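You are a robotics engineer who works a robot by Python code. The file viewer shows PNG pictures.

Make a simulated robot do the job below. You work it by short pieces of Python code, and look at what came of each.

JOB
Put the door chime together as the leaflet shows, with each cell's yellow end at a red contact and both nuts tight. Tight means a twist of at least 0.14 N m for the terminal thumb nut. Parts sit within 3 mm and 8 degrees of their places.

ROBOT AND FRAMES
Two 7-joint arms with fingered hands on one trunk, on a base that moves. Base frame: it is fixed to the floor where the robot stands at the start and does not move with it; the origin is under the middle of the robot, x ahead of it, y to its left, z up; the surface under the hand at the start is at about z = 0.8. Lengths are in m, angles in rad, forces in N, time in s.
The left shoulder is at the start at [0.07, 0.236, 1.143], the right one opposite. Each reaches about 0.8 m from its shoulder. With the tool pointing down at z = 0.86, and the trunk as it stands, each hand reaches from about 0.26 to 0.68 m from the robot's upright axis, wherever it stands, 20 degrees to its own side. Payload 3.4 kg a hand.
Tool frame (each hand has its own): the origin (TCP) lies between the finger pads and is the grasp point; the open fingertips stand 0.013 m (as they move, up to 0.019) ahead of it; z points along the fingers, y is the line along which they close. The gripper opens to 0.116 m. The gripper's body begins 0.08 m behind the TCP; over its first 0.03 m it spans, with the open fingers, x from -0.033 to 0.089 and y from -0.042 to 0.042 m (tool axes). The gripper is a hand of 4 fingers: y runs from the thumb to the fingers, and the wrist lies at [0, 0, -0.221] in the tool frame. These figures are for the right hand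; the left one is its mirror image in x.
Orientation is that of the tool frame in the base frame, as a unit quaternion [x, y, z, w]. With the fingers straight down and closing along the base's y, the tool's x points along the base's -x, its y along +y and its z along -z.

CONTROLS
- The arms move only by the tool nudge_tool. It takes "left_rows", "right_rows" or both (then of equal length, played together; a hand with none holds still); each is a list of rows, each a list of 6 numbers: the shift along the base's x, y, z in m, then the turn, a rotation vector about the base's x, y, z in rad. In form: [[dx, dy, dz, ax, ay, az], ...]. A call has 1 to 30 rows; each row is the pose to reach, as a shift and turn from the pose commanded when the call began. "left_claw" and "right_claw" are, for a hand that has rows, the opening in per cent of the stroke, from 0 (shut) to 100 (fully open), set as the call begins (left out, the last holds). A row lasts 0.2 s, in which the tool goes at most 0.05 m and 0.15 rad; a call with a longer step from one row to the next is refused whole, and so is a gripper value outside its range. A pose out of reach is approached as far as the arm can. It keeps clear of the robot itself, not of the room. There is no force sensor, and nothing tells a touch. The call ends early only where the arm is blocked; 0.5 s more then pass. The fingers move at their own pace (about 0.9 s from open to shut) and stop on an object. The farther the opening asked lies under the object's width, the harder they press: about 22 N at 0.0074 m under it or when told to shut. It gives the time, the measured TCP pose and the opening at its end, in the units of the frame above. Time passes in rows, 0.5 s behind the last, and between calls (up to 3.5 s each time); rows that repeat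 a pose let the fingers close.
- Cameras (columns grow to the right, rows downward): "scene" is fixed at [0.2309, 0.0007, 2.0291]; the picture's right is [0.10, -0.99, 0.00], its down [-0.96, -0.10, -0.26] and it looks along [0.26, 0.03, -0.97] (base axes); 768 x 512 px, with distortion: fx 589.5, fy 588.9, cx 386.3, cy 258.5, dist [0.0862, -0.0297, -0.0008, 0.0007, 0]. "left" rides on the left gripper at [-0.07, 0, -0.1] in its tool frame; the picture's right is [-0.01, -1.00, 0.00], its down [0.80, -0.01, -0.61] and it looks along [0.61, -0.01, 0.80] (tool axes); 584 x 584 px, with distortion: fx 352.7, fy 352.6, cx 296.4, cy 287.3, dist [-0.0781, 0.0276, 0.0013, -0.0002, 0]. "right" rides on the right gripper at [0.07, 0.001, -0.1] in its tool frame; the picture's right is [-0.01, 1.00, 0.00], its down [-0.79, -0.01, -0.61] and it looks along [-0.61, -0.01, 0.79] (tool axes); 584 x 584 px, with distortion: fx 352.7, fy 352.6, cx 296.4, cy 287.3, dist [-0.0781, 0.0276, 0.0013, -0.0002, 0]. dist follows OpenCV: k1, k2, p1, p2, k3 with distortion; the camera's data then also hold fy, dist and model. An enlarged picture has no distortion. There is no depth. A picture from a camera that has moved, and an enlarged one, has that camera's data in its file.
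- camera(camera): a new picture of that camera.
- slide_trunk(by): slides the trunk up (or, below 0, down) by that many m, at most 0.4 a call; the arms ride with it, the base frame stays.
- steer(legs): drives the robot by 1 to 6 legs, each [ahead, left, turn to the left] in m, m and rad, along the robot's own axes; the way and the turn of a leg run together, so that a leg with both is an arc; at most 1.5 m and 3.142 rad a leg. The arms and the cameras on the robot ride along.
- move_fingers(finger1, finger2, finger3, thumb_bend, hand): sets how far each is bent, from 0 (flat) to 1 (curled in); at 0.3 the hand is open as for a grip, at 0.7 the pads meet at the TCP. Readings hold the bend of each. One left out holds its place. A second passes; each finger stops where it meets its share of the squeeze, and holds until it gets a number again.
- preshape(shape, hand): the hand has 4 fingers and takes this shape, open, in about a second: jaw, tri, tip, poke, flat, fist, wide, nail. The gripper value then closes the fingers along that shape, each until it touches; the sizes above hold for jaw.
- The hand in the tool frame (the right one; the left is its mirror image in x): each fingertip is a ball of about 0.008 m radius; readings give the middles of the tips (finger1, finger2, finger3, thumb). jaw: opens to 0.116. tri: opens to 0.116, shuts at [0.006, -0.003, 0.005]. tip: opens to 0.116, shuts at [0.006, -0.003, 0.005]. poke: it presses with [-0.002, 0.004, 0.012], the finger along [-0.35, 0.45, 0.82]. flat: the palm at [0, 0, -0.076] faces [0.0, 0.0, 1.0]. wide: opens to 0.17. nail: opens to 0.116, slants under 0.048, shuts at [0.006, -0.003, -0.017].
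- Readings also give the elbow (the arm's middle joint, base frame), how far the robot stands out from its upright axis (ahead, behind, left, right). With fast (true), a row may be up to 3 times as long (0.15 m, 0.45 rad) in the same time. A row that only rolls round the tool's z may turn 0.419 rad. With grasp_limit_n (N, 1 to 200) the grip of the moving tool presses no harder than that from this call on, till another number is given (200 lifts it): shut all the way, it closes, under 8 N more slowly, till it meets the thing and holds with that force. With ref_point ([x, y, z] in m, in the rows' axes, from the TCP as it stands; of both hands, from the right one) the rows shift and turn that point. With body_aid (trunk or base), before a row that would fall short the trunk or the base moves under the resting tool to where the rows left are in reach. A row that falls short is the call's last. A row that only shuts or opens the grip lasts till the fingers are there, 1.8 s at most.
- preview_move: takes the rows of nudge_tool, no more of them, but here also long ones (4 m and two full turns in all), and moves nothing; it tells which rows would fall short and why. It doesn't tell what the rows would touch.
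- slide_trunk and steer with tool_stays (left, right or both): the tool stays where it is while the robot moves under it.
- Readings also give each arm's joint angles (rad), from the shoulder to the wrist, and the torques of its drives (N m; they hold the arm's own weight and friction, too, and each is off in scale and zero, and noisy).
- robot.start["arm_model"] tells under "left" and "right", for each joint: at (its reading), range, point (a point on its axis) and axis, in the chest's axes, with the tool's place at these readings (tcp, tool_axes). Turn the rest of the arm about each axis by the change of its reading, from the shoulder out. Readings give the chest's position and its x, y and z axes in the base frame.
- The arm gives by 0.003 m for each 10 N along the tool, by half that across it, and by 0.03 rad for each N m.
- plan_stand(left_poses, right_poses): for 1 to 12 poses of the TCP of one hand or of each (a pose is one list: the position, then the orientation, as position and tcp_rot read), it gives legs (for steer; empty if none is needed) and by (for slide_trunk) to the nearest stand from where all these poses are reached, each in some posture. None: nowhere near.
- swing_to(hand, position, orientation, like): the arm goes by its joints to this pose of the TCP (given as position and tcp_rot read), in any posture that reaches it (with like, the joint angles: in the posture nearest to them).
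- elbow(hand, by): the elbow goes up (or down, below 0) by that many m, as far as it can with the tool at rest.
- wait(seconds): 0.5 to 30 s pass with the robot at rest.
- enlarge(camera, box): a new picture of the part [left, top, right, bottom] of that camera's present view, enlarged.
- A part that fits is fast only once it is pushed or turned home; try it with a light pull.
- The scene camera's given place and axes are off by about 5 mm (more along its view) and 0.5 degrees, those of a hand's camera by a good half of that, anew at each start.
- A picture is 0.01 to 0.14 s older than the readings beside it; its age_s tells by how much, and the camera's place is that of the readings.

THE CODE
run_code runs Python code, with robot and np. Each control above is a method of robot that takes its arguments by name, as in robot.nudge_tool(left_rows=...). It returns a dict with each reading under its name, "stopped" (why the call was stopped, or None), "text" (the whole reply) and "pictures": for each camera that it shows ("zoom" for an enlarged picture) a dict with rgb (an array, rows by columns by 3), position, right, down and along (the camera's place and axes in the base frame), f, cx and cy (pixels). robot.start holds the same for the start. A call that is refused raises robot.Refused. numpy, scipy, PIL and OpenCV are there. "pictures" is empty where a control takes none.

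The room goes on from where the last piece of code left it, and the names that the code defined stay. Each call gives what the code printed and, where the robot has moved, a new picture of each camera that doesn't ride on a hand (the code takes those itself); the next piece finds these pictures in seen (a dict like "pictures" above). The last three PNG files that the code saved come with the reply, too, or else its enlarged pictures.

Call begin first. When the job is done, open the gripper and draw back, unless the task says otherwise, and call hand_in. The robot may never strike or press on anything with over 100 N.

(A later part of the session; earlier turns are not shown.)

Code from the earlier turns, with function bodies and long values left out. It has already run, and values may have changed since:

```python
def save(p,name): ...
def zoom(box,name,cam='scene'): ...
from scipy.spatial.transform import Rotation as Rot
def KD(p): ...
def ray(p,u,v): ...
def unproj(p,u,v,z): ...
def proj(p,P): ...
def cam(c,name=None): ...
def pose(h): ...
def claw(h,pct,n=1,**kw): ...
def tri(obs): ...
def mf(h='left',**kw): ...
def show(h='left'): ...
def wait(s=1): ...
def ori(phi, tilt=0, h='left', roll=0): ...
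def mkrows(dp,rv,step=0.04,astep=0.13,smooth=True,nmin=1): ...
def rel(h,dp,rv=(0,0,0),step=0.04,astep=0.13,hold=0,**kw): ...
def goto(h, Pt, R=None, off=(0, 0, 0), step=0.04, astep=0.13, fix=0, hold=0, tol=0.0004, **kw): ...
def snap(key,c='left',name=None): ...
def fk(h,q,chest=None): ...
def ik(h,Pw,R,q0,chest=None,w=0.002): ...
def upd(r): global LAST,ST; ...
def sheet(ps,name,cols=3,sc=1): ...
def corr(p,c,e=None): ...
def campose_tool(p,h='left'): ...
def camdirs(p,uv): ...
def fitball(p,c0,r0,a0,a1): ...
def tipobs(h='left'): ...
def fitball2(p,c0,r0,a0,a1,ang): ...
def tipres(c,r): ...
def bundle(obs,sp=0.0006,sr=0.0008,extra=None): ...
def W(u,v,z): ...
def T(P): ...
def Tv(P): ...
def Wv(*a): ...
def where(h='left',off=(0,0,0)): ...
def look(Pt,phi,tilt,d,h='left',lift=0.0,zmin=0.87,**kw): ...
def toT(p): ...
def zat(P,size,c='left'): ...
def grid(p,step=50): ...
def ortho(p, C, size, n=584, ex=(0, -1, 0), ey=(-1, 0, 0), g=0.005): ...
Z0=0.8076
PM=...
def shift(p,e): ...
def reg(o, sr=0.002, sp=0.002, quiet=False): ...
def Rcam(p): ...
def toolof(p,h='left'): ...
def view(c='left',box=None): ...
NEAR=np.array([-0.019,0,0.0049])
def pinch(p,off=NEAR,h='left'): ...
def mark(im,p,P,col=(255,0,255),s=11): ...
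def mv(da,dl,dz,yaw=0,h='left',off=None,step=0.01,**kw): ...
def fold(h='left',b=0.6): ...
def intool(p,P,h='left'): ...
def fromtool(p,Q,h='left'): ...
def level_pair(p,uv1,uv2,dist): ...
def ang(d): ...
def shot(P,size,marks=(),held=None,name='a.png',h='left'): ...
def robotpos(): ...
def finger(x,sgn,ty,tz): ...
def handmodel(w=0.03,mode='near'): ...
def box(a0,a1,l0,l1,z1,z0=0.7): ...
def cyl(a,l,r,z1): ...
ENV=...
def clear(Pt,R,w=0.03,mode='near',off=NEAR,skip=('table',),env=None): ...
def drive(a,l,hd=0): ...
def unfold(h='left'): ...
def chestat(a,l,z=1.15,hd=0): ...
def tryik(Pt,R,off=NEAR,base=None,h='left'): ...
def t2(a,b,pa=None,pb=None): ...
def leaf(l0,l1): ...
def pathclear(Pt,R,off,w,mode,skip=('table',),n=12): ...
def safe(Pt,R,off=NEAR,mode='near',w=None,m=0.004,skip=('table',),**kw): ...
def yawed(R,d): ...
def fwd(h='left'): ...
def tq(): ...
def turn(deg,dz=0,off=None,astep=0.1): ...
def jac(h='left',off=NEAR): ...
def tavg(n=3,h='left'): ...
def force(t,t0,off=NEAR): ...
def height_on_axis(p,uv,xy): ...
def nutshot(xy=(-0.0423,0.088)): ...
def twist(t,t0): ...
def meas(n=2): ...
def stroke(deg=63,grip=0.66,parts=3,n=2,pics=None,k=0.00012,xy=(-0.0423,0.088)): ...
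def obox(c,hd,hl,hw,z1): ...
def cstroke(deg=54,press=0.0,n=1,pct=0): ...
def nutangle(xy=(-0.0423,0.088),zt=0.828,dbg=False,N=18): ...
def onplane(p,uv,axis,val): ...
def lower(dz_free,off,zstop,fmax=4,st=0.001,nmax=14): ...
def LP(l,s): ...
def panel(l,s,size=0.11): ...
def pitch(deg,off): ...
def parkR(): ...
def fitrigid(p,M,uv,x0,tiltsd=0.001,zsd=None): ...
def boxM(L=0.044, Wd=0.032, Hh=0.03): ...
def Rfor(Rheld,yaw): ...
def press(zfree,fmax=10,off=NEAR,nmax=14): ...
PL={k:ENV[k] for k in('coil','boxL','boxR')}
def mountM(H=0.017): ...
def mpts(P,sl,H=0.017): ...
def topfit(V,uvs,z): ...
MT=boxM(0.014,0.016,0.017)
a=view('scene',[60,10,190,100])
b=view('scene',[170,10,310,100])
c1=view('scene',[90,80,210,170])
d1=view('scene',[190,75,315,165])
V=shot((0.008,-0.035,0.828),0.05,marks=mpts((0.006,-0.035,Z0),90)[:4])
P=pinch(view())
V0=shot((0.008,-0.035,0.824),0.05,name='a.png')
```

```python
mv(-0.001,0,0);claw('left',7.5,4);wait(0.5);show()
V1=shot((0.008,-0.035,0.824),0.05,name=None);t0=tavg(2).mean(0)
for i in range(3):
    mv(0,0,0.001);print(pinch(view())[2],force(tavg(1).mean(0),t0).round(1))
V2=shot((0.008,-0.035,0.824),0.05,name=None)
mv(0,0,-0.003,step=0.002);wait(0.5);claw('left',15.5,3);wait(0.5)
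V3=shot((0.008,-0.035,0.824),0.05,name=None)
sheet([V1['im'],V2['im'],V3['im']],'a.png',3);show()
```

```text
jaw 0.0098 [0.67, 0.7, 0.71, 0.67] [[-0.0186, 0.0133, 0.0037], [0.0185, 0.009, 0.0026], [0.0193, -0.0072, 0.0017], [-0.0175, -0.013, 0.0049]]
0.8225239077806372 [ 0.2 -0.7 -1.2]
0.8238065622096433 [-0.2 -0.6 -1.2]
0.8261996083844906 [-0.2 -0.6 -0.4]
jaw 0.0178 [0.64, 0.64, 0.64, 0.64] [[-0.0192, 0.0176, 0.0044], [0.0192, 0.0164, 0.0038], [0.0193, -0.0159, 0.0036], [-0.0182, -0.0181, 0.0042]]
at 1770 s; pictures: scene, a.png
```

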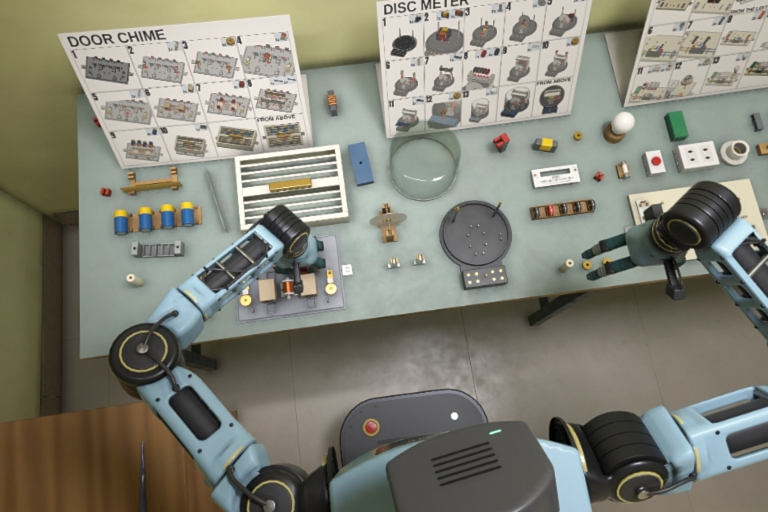

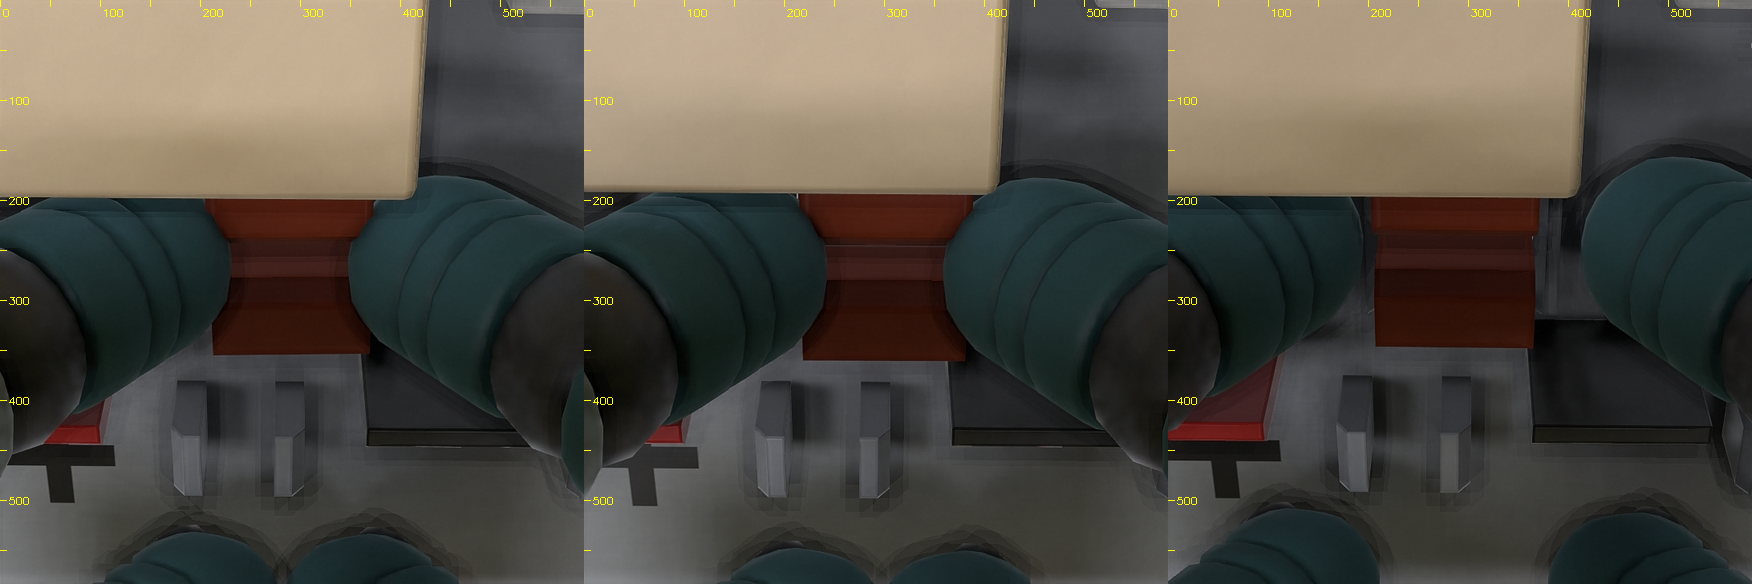

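```python
mv(0,0,0.03,step=0.004);wait(0.5)
V=shot((0.008,-0.035,0.824),0.07,name='b.png')
del ENV['red4']
goto('left',(-0.03,-0.04,0.99),ori(0,0),off=NEAR)
fold(b=0.62)
drive(-0.41,-0.78)
R3=ori(45.7,0)
print(safe((0.1326,-0.6991,0.99),R3));print(safe((0.1326,-0.6991,0.86),R3,step=0.02));where('left',NEAR);mf(finger3=0.87);show()
V=shot((0.1326,-0.6991,0.815),0.06,marks=mpts((0.1326,-0.6991,0.8),-44.3));print(pinch(V))
```

```text
fingers 0.0243 [0.62, 0.99, 0.76, 0.63] [[-0.019, 0.0197, 0.0049], [0.0185, -0.0184, -0.0422], [0.0194, 0.0025, -0.0017], [-0.0179, -0.0192, 0.0049]]
robot at [-0.4744 -0.2411] heading -0.6 chest z 1.1639 [0.508, 0.263, 0.505, 0.572]
robot at [-0.4073 -0.782 ] heading 0.4 chest z 1.164 [0.508, 0.263, 0.504, 0.572]
[(0.086, 'bulb'), (0.156, 'wheels')]
[(0.035, 'red3'), (0.0359, 'bulb')]
left pt [ 0.1377 -0.6974  0.8613] phi 45.7 tilt -0.2 roll -0.1 q [1.574, 0.33, -1.834, 1.197, 1.674, -1.326, 0.073] w 0.0243
fingers 0.0243 [0.62, 1.0, 0.83, 0.63] [[-0.019, 0.0197, 0.0049], [0.0191, -0.0195, -0.044], [0.0187, 0.0103, -0.0159], [-0.0177, -0.0204, 0.0056]]
[ 0.137  -0.6976  0.8609]
at 1790 s; pictures: scene, b.png, a.png
```

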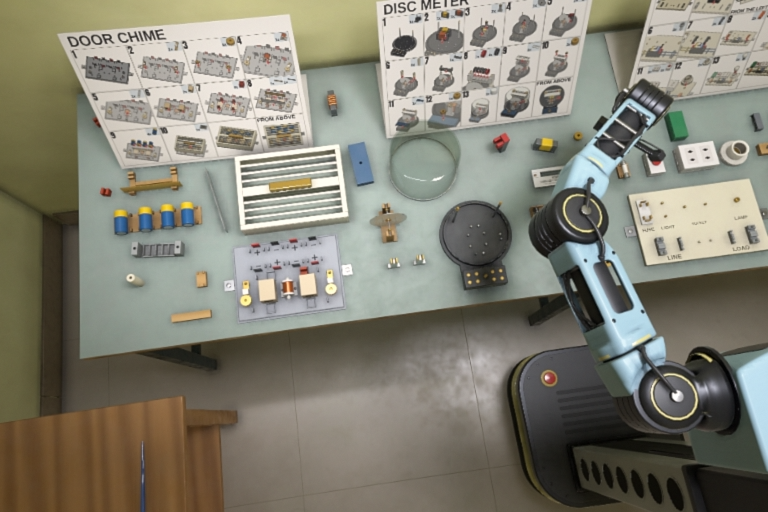

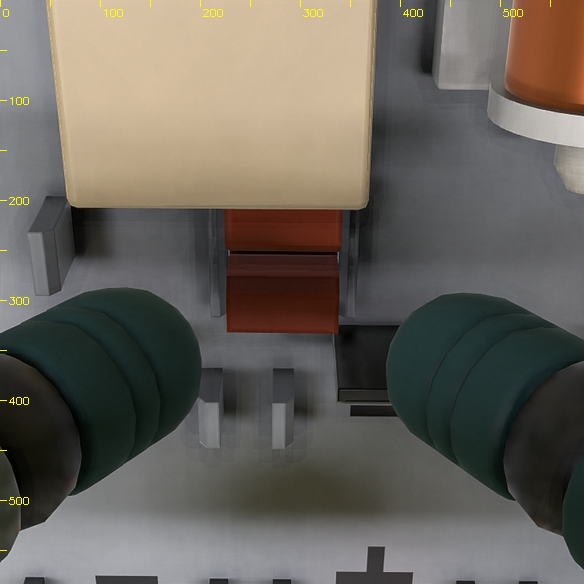

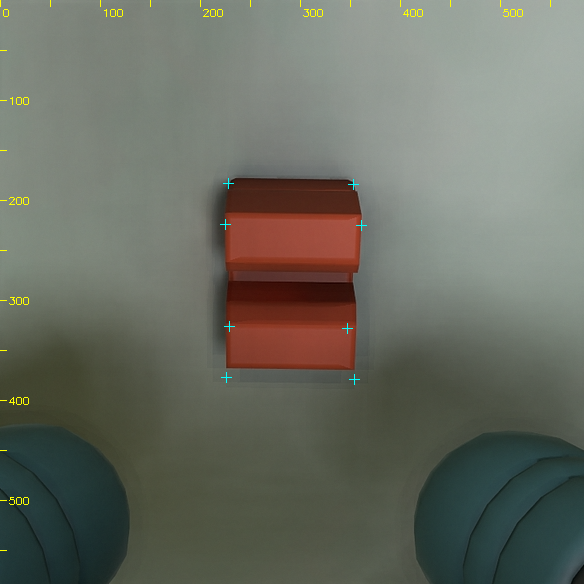

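```python
NEARc=NEAR+[0.0014,0,0]
Pm,Rm=fitrigid(V,MT[2:],[(226,213),(361,215),(227,368),(355,370)],(0.1326,-0.6991,0.8,45.7),zsd=0.0005)
d=Pm+[0,0,0.026]-pinch(V,NEARc);print(d)
mv(d[0],d[1],0,step=0.004);mv(0,0,d[2],step=0.008);wait(0.5)
V=shot(Pm+[0,0,0.015],0.05);print(pinch(V,NEARc))
```

```text
fit [ 0.1319 -0.6997  0.7999] yaw 45.7 tilt [ 0. -0.] res [-0.6  0.4  1.1  0.1 -0.3  0.  -0.1 -0.6]
[-0.0062 -0.0031 -0.0349]
[ 0.1289 -0.7002  0.8241]
at 1794 s; pictures: scene, a.png
```

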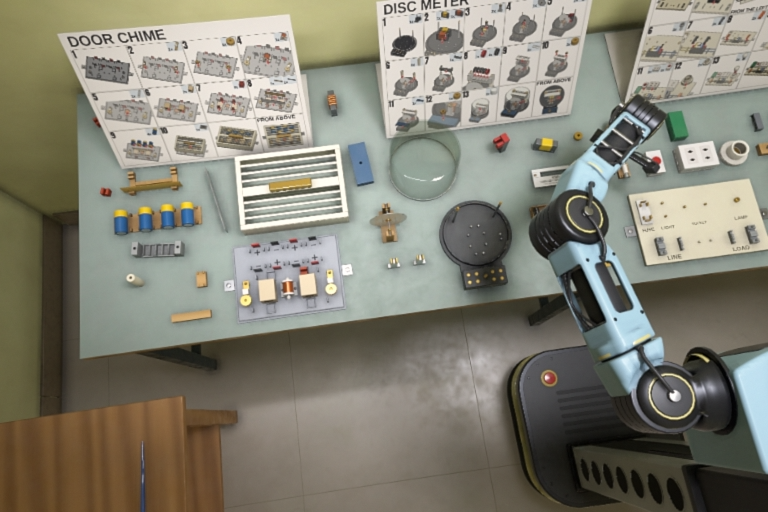

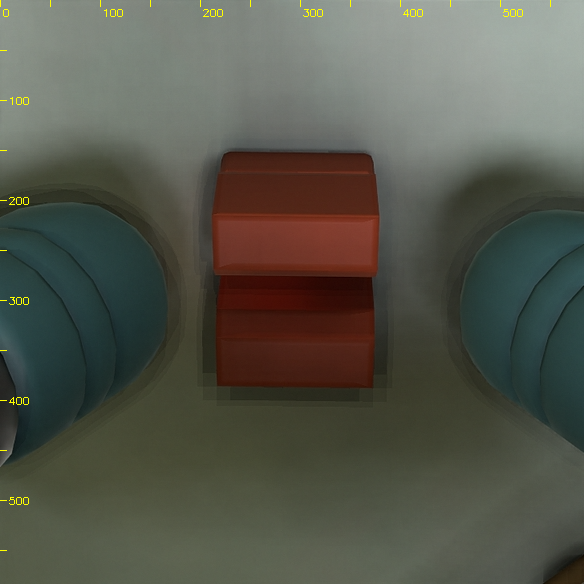

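```python
Pm,Rm=fitrigid(V,MT[2:],[(213,213),(379,215),(217,386),(373,388)],(0.1326,-0.6991,0.8,45.7),zsd=0.001)
d=Pm+[0,0,0.0132]-pinch(V,NEARc);print(d)
mv(d[0],d[1],0,step=0.004);mv(0,0,d[2],step=0.004);wait(0.5)
mf(finger1=0.64,thumb_bend=0.64);wait(0.5);show()
V=shot(Pm+[0,0,0.012],0.05);print(pinch(V,NEARc))
```

```text
fit [ 0.1315 -0.6997  0.8001] yaw 45.6 tilt [ 0. -0.] res [-1.3  0.6  1.3  0.8 -0.1 -0.7  0.1 -0.9]
[ 0.0026  0.0005 -0.0108]
fingers 0.0184 [0.64, 1.0, 0.83, 0.65] [[-0.0187, 0.0174, 0.005], [0.0191, -0.0195, -0.044], [0.0187, 0.0103, -0.0159], [-0.0177, -0.0166, 0.0052]]
[ 0.1338 -0.6997  0.8149]
at 1797 s; pictures: scene, a.png
```

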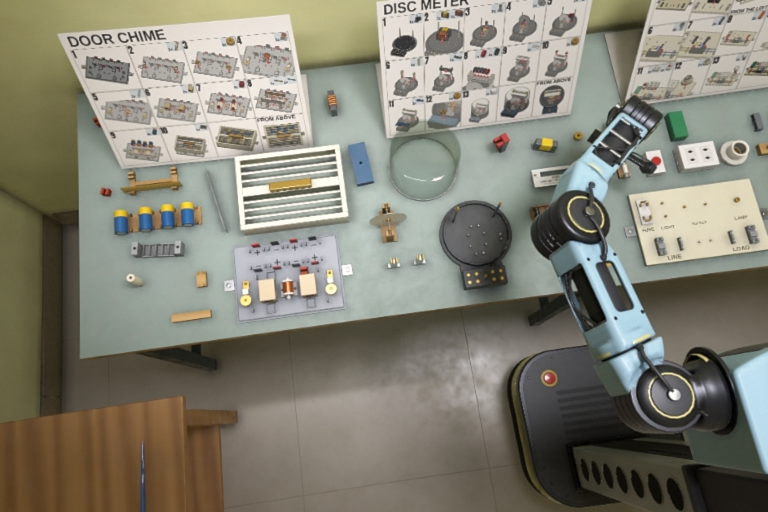

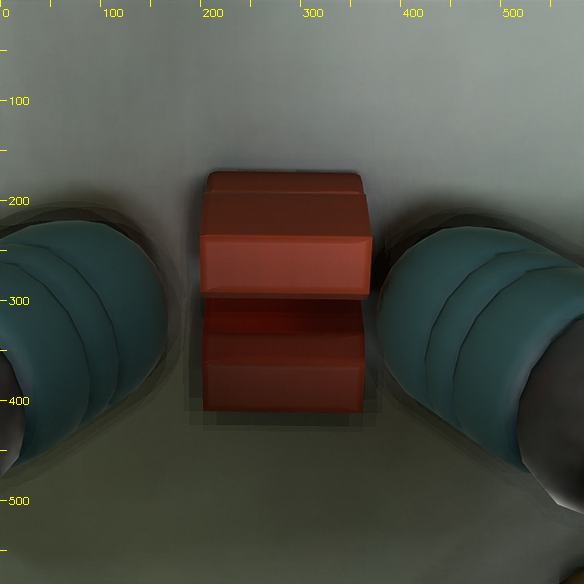

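```python
Pm,Rm=fitrigid(V,MT[2:],[(200,235),(372,237),(203,411),(364,412)],(0.1326,-0.6991,0.8,45.7),zsd=0.001)
d=Pm+[0,0,0.0132]-pinch(V,NEARc);print(d)
mv(*d,step=0.004);wait(0.5)
mf(finger1=0.657,thumb_bend=0.657);wait(0.5);V0=shot(Pm+[0,0,0.012],0.05,name=None)
mf(finger1=0.672,thumb_bend=0.672);wait(1);show();V1=shot(Pm+[0,0,0.012],0.05,name=None)
Qm=intool(V1,Pm+[0,0,0.012])
mv(0,0,0.01,step=0.003);mv(0,0,0.04,step=0.01);wait(0.5);V=shot(fromtool(view(),Qm),0.05,name=None);show()
sheet([V0['im'],V1['im'],V['im']],'a.png',3)
```

```text
fit [ 0.1321 -0.6999  0.8007] yaw 45.9 tilt [ 0. -0.] res [-0.6  0.4  0.7  0.   0.7 -0.4 -0.7 -0.1]
[-0.0017 -0.0003 -0.001 ]
fingers 0.0109 [0.66, 1.0, 0.83, 0.67] [[-0.0194, 0.0142, 0.0051], [0.0191, -0.0195, -0.044], [0.0187, 0.0103, -0.0159], [-0.0186, -0.0118, 0.0042]]
fingers 0.0109 [0.66, 1.0, 0.83, 0.67] [[-0.0194, 0.0142, 0.0051], [0.0191, -0.0195, -0.044], [0.0187, 0.0103, -0.0159], [-0.0186, -0.0118, 0.0042]]
at 1805 s; pictures: scene, a.png
```

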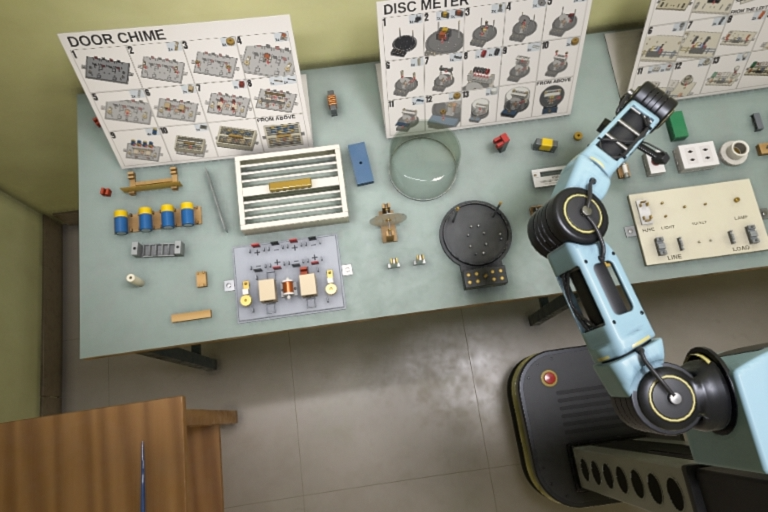

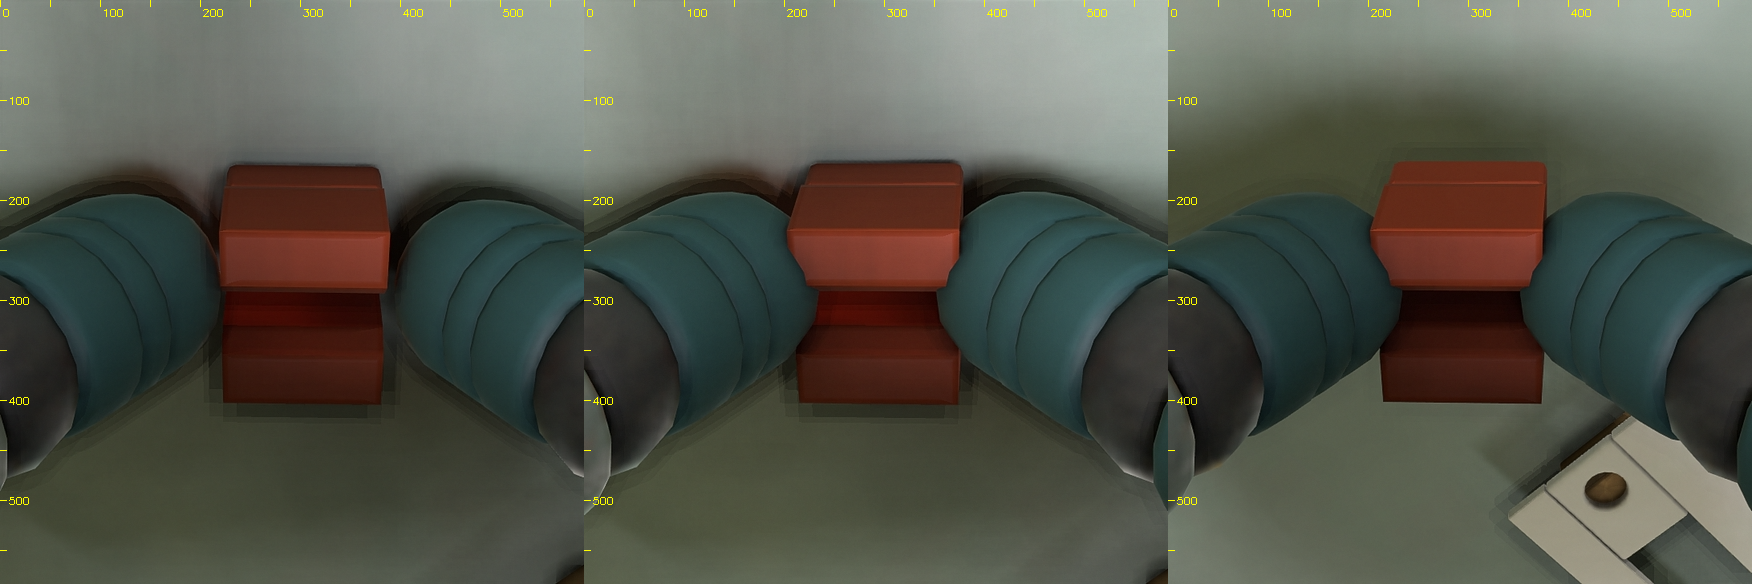

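```python
P0=fromtool(V,Qm)-[0,0,0.012]
MT2=np.array(MT);MT2[:2,1]*=0.98
Ph,Rh=fitrigid(V,MT2,[(224,162),(379,161),(203,229),(375,230),(215,402),(374,404)],(P0[0],P0[1],P0[2],45),tiltsd=0.1)
Qh=intool(V,Ph);Rheld=toolof(V)[1].inv()*Rh;print(Qh,np.degrees((Rot.from_euler('x',np.pi)*Rheld).as_rotvec()))
del ENV['red3']
print(safe((0.12,-0.69,0.99),ori(45,0)))
print(safe((0.0,-0.55,0.99),ori(0,0)))
drive(-0.48,-0.25);where('left',NEAR);show()
Rm0=Rfor(Rheld,0)
for w in (0.011,0.018): print(clear((0.006,0.035,Z0),Rm0,w,'near',Qh,skip=('plate',),env=PL)[:4])
goto('left',(0.006,0.035,0.86),Rm0,off=Qh,step=0.02);wait(0.5);where('left',Qh)
def regshots(names,last,size=0.08):
    Vs=[shot(PM[n],0.035,marks=[n],name=None) for n in names]
    Vs.append(shot(last,size,held=Qh,name=None))
    sheet([v['im'] for v in Vs],'a.png',3);return Vs
Vs=regshots(('P1','P2','cl','pinL','frR_b'),(0.0,0.03,0.84))
```

```text
fit [ 0.1301 -0.6994  0.8501] yaw 47.6 tilt [ 3.4 -2. ] res [ 2.7 -1.  -2.7 -0.3  0.5 -0.  -0.  -0.9 -0.   1.5 -0.5  0.8]
[-0.017  -0.0001  0.0182] [ 3.3328 -2.129   2.0378]
[(0.0424, 'bulb'), (0.0425, 'wheels')]
[(0.1018, 'bulb'), (0.1563, 'wheels')]
robot at [-0.4073 -0.782 ] heading 0.4 chest z 1.1577 [0.474, 0.263, 0.526, 0.571]
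robot at [-0.4737 -0.2502] heading -0.1 chest z 1.1592 [0.475, 0.263, 0.525, 0.572]
left pt [-0.0675 -0.0255  0.989 ] phi -0.1 tilt -0.1 roll 0.1 q [1.908, 1.045, -1.772, 2.014, 1.763, -1.581, -0.62] w 0.0109
fingers 0.0109 [0.66, 1.0, 0.83, 0.67] [[-0.0194, 0.0142, 0.0051], [0.0191, -0.0195, -0.044], [0.0187, 0.0103, -0.0159], [-0.0186, -0.0118, 0.0042]]
[(0.0006, 'coil'), (0.0026, 'stopbL'), (0.003, 'boxL'), (0.006, 'cf0')]
[(0.0003, 'stopbL'), (0.0005, 'coil'), (0.0035, 'boxL'), (0.0059, 'cf0')]
left pt [0.0044 0.0357 0.8586] phi -2.0 tilt -1.8 roll 3.4 q [1.658, 0.988, -1.866, 1.62, 1.676, -1.34, -0.998] w 0.0108
held [0.004  0.0353 0.8593]
at 1815 s; pictures: scene, a.png
```

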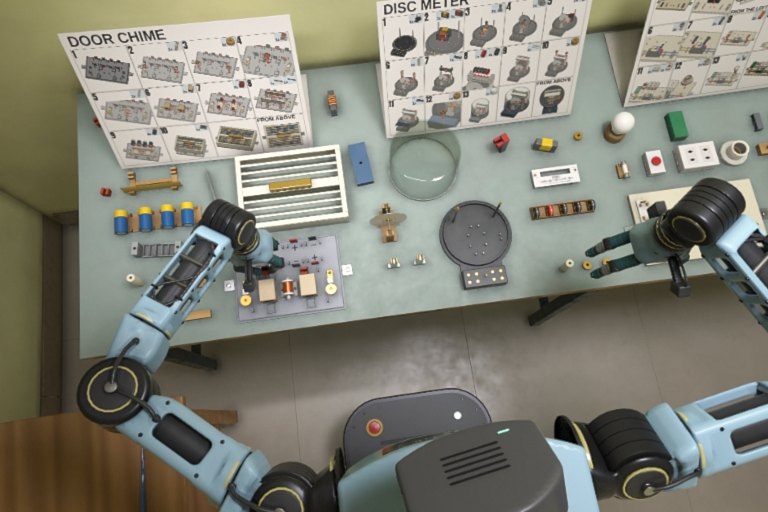

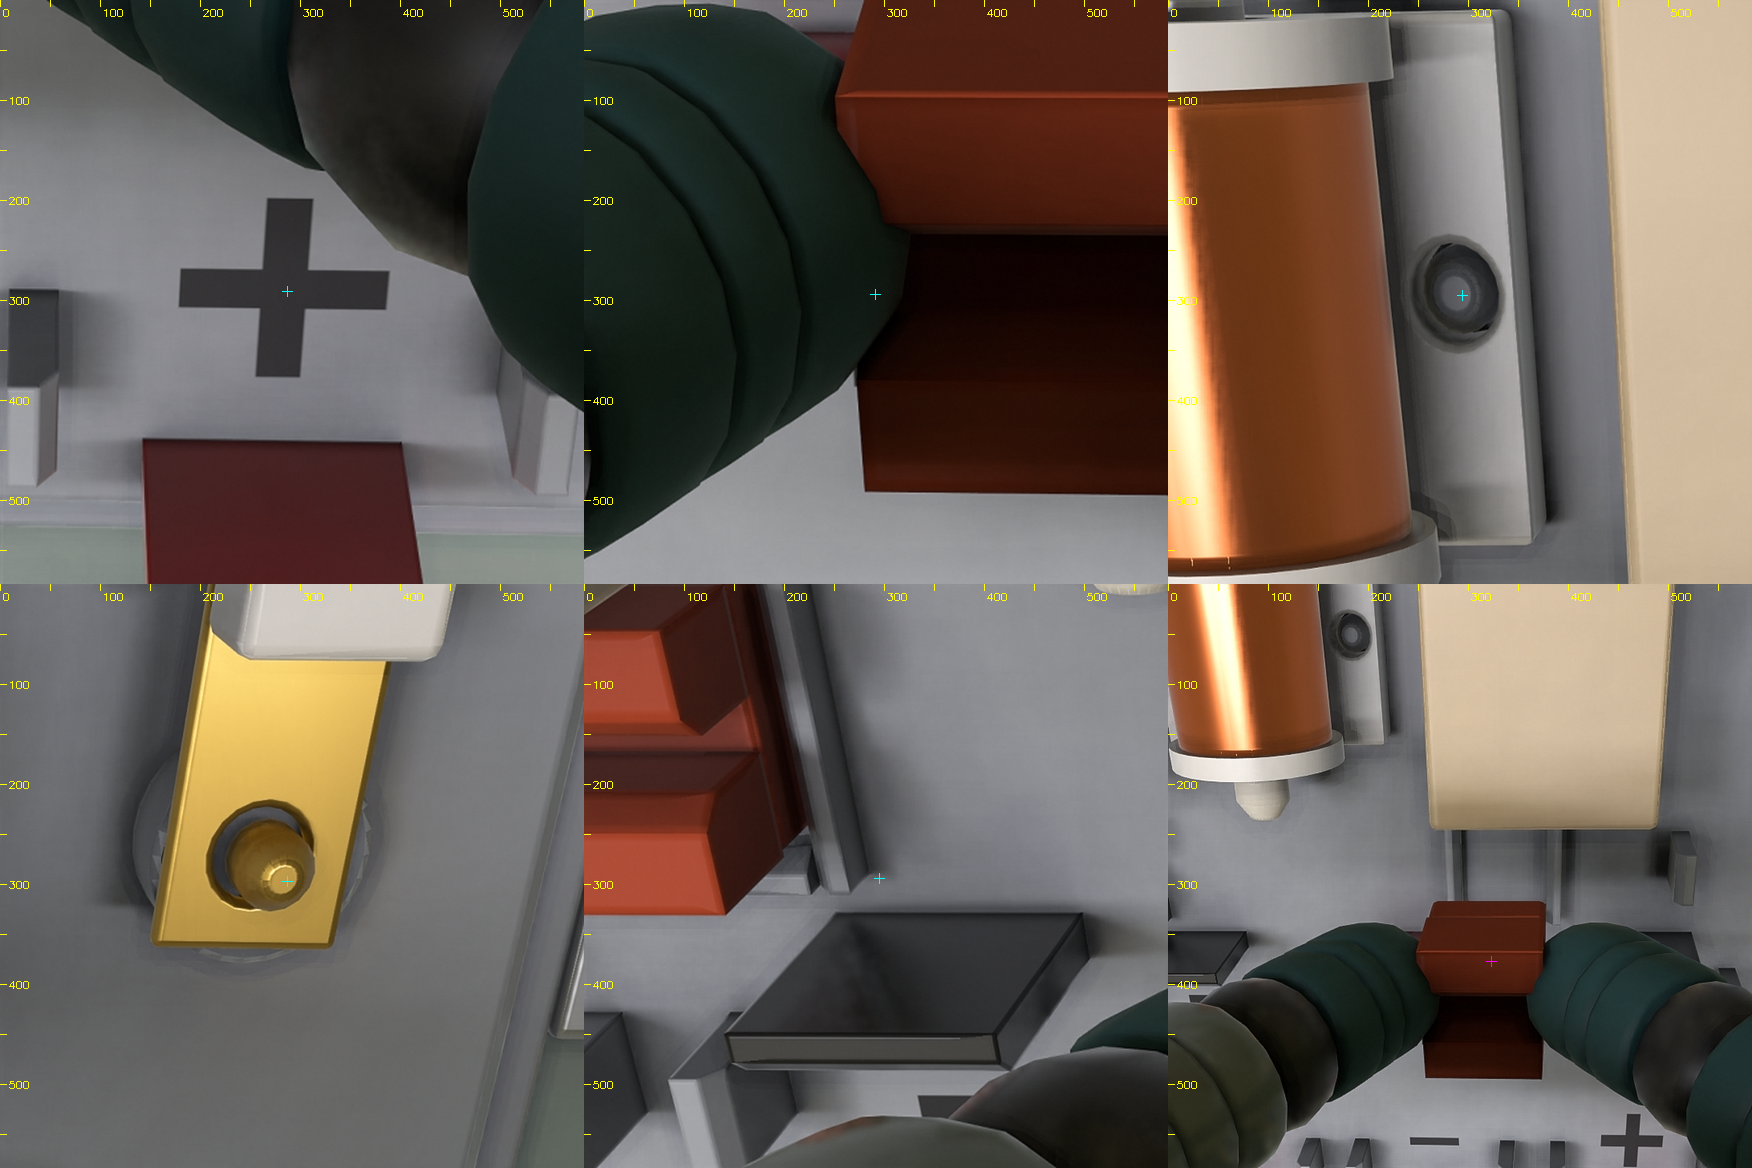

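```python
def regto(o,Vl,tgt,step=0.004):
    e=reg(o);Vc=shift(Vl,e);Pf=fromtool(Vc,Qh);Rc=toolof(Vc)[1]*Rheld;print('held at',Pf,np.degrees(Rc.as_rotvec()))
    d=np.array(tgt)-Pf;print('d',d);return d
d=regto([(Vs[0],284,289,'P1'),(Vs[2],288,293,'cl'),(Vs[3],280,290,'pinL'),(Vs[4],284,288,'frR_b')],Vs[5],(0.0065,0.035,0.8165))
mv(d[0],d[1],0,off=Qh,step=0.004);mv(0,0,d[2],off=Qh,step=0.005);wait(0.5)
Vs=regshots(('P1','P3','cl','pinL','frR_b'),(0.0,0.03,0.82))
```

```text
reg [ 0.0003  0.0004 -0.      0.0003  0.0005 -0.0005] res mm [-0.16 -0.09 -0.1  -0.19  0.07  0.12  0.18  0.17]
held at [0.0043 0.0357 0.8593] [ 0.1145 -0.2621  0.094 ]
d [ 0.0022 -0.0007 -0.0428]
held [0.0068 0.0352 0.8166]
at 1818 s; pictures: scene, a.png
```

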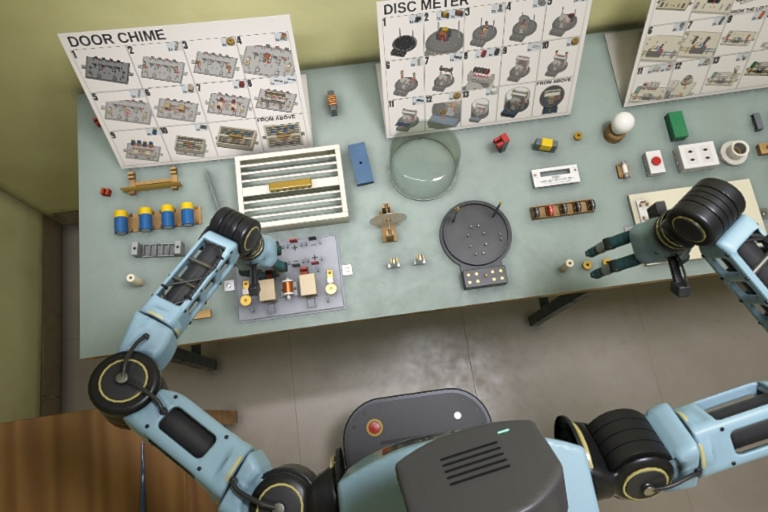

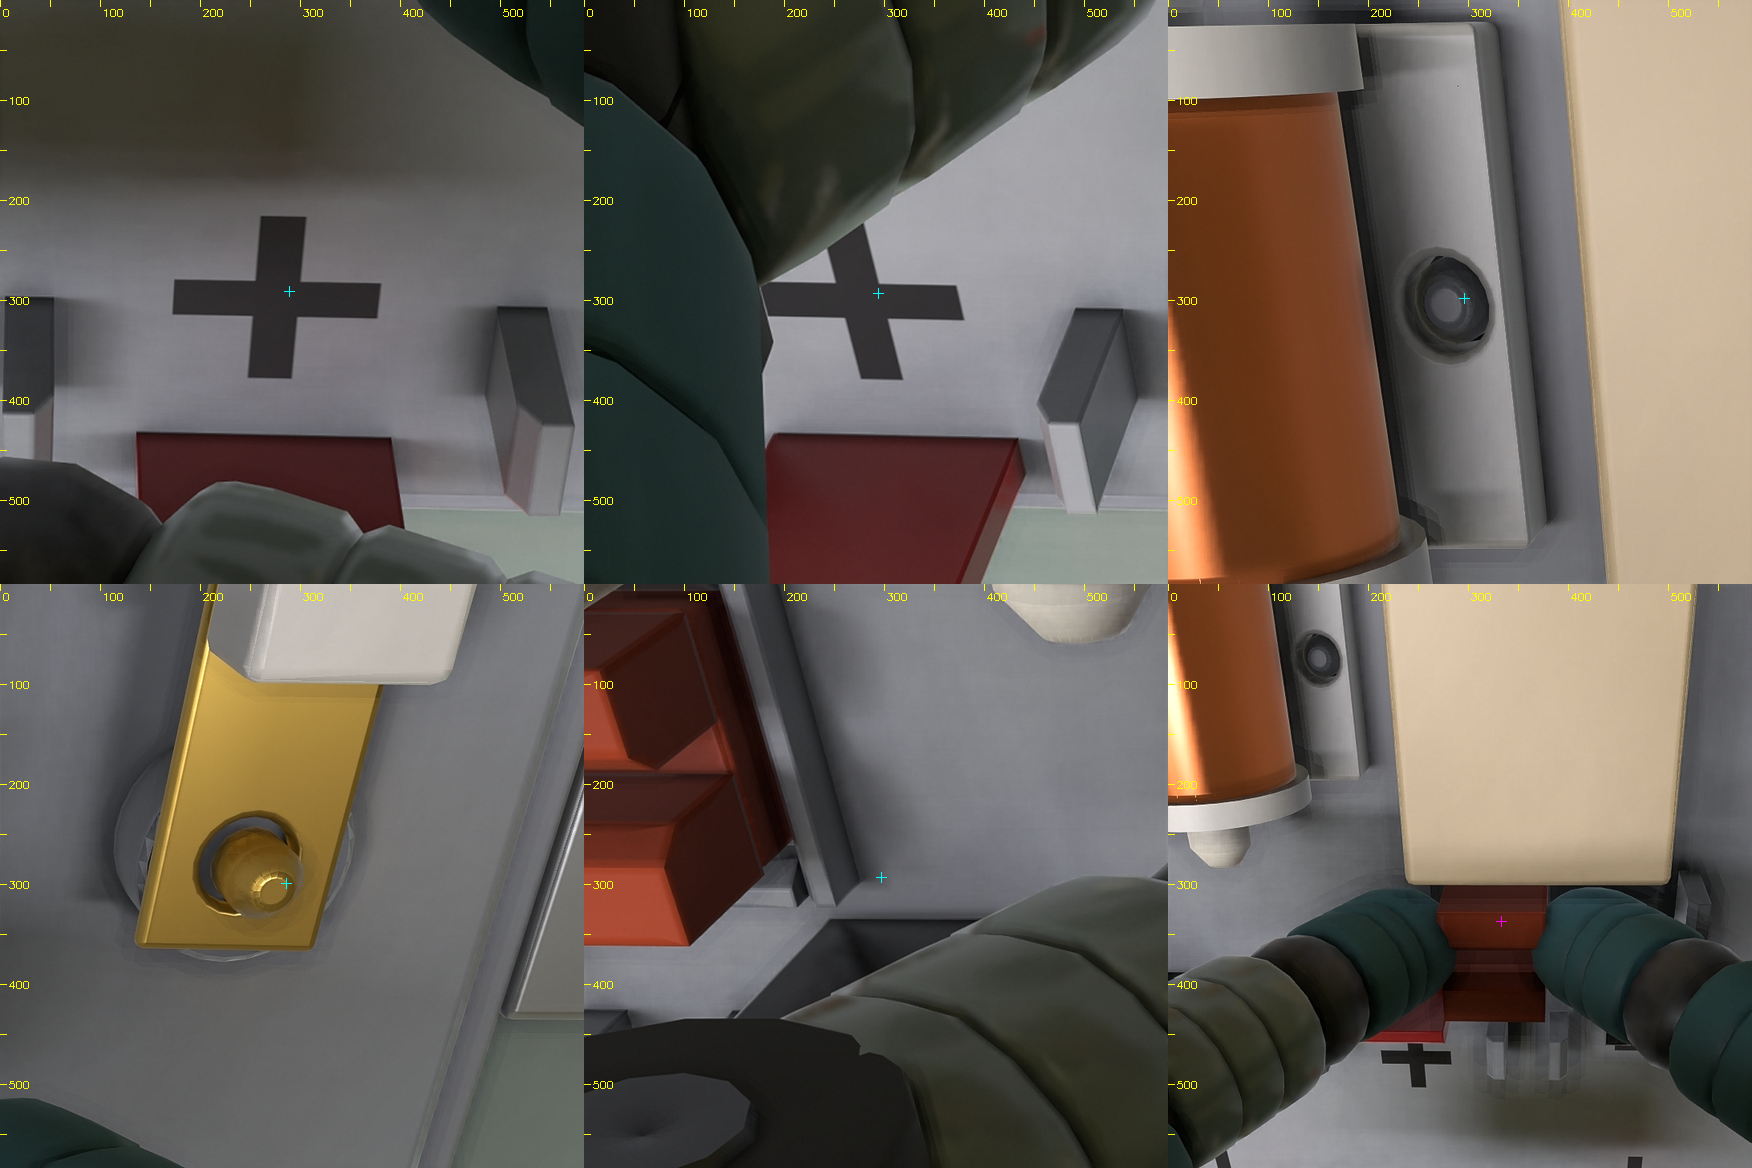

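```python
d=regto([(Vs[0],277,299,'P1'),(Vs[1],279,302,'P3'),(Vs[2],276,306,'cl'),(Vs[3],270,303,'pinL'),(Vs[4],275,299,'frR_b')],Vs[5],(0.0065,0.035,0.8125))
mv(d[0],d[1],0,off=Qh,step=0.004)
F=lower(d[2],Qh,0.8062,fmax=3.5,nmax=7);show()
Vs=regshots(('P1','P3','cl','pinL','frR_b'),(0.006,0.035,0.824),0.04)
```

```text
reg [-0.0002  0.0011 -0.0006 -0.0002 -0.0006 -0.0023] res mm [-0.22 -0.04 -0.12  0.04  0.04 -0.2   0.03  0.06  0.21  0.19]
held at [0.0066 0.0363 0.816 ] [ 0.1307 -0.2019  0.0497]
d [-0.0001 -0.0013 -0.0035]
0.8131 F [ 0.1 -0.1  0.1] | 0.8132 F [-0.1 -0.1 -0.1] | 0.8104 F [-0.1 -0.1  0.3] | 0.8097 F [0.4 1.7 1.4] | 0.8073 F [-0.5  0.6  1.8] | 0.8069 F [0.3 0.6 0.7] | 0.8068 F [0.3 0.6 1.2] | 
fingers 0.0106 [0.66, 1.0, 0.83, 0.67] [[-0.0191, 0.0131, 0.0045], [0.0191, -0.0195, -0.044], [0.0187, 0.0103, -0.0159], [-0.019, -0.0134, 0.0046]]
held [0.0068 0.0329 0.8068]
at 1832 s; pictures: scene, a.png
```

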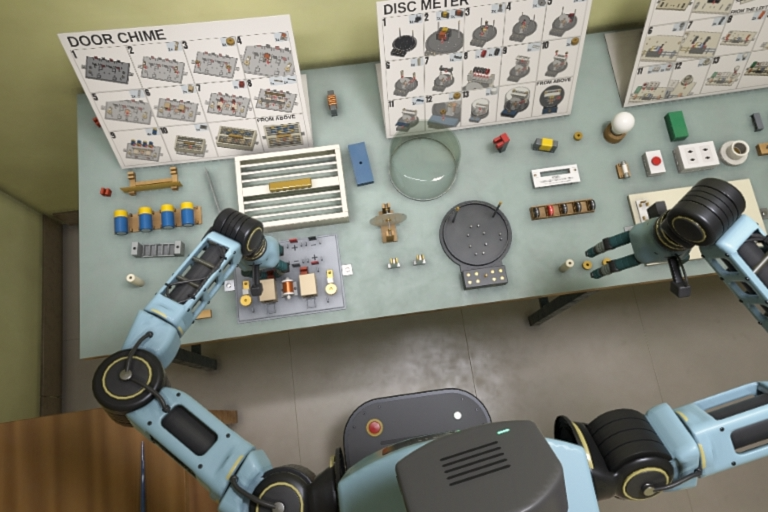

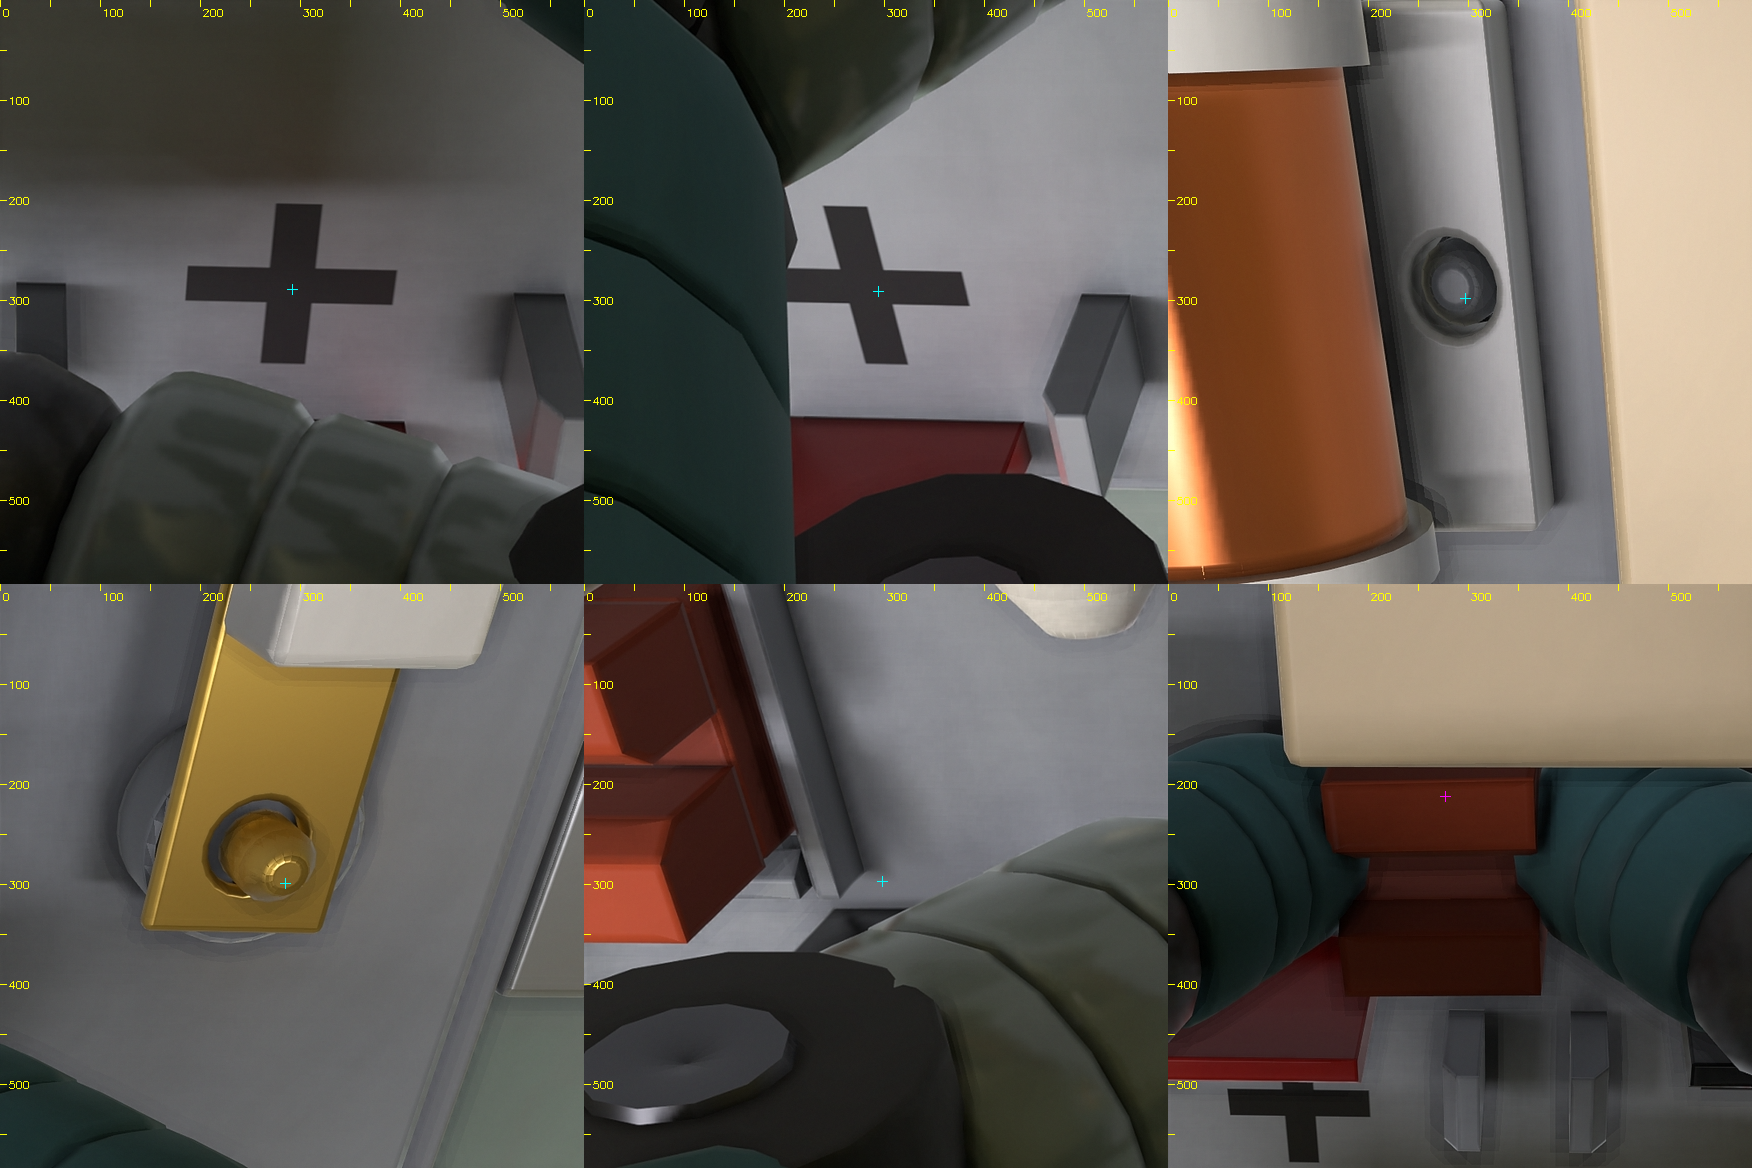

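```python
e=reg([(Vs[0],291,285,'P1'),(Vs[1],283,287,'P3'),(Vs[2],286,285,'cl'),(Vs[3],283,287,'pinL'),(Vs[4],281,287,'frR_b')])
Vc=shift(Vs[5],e);print(fromtool(Vc,Qh),pinch(Vc,NEARc))
fitrigid(Vc,MT[2:],[(153,196),(368,197),(177,411),(373,411)],(0.006,0.035,Z0,0),tiltsd=0.1);
for z in (0.8246,0.826,0.828): topfit(Vc,[(153,196),(368,197),(373,411),(177,411)],z)
```

```text
reg [ 0.0009  0.0005 -0.0005  0.0002  0.0007 -0.0012] res mm [-0.22 -0.08 -0.07 -0.03 -0.04 -0.11  0.09  0.06  0.19  0.17]
[0.0077 0.0334 0.8062] [0.0076 0.0341 0.8195]
fit [0.0054 0.035  0.8104] yaw 1.9 tilt [3.5 2.4] res [ 0.4  1.2 -0.1 -1.1 -0.6 -1.   0.3  0.9]
ctr [0.0074 0.0338 0.8246] sides [0.0144 0.016  0.0142 0.0162] dirs [  89.8    1.9  -89.4 -177.5]
ctr [0.0067 0.0339 0.826 ] sides [0.0142 0.0158 0.014  0.016 ] dirs [  89.8    1.9  -89.4 -177.5]
ctr [0.0058 0.0341 0.828 ] sides [0.0139 0.0155 0.0137 0.0157] dirs [  89.8    1.9  -89.4 -177.5]
at 1832 s; pictures: none, as the robot has not moved
```

```python
mv(-0.0013,0.0012,0);wait(0.5);mv(0,0,-0.0005);wait(0.5)
V1=shot((0.006,0.035,0.824),0.04,name=None)
mf(finger1=0.648,thumb_bend=0.648);wait(1);show()
V2=shot((0.006,0.035,0.824),0.04,name=None)
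mv(0,0,0.02,step=0.004);wait(0.5)
V3=shot((0.006,0.035,0.824),0.04,name=None);sheet([V1['im'],V2['im'],V3['im']],'b.png',3)
Vs=regshots(('P1','P3','cl','pinL','frR_b'),(0.006,0.035,0.824),0.04)
```

```text
fingers 0.0179 [0.65, 1.0, 0.83, 0.66] [[-0.0199, 0.0163, 0.0043], [0.0191, -0.0195, -0.044], [0.0187, 0.0103, -0.0159], [-0.0191, -0.017, 0.0062]]
held [0.0058 0.0341 0.8247]
at 1839 s; pictures: scene, b.png, a.png
```

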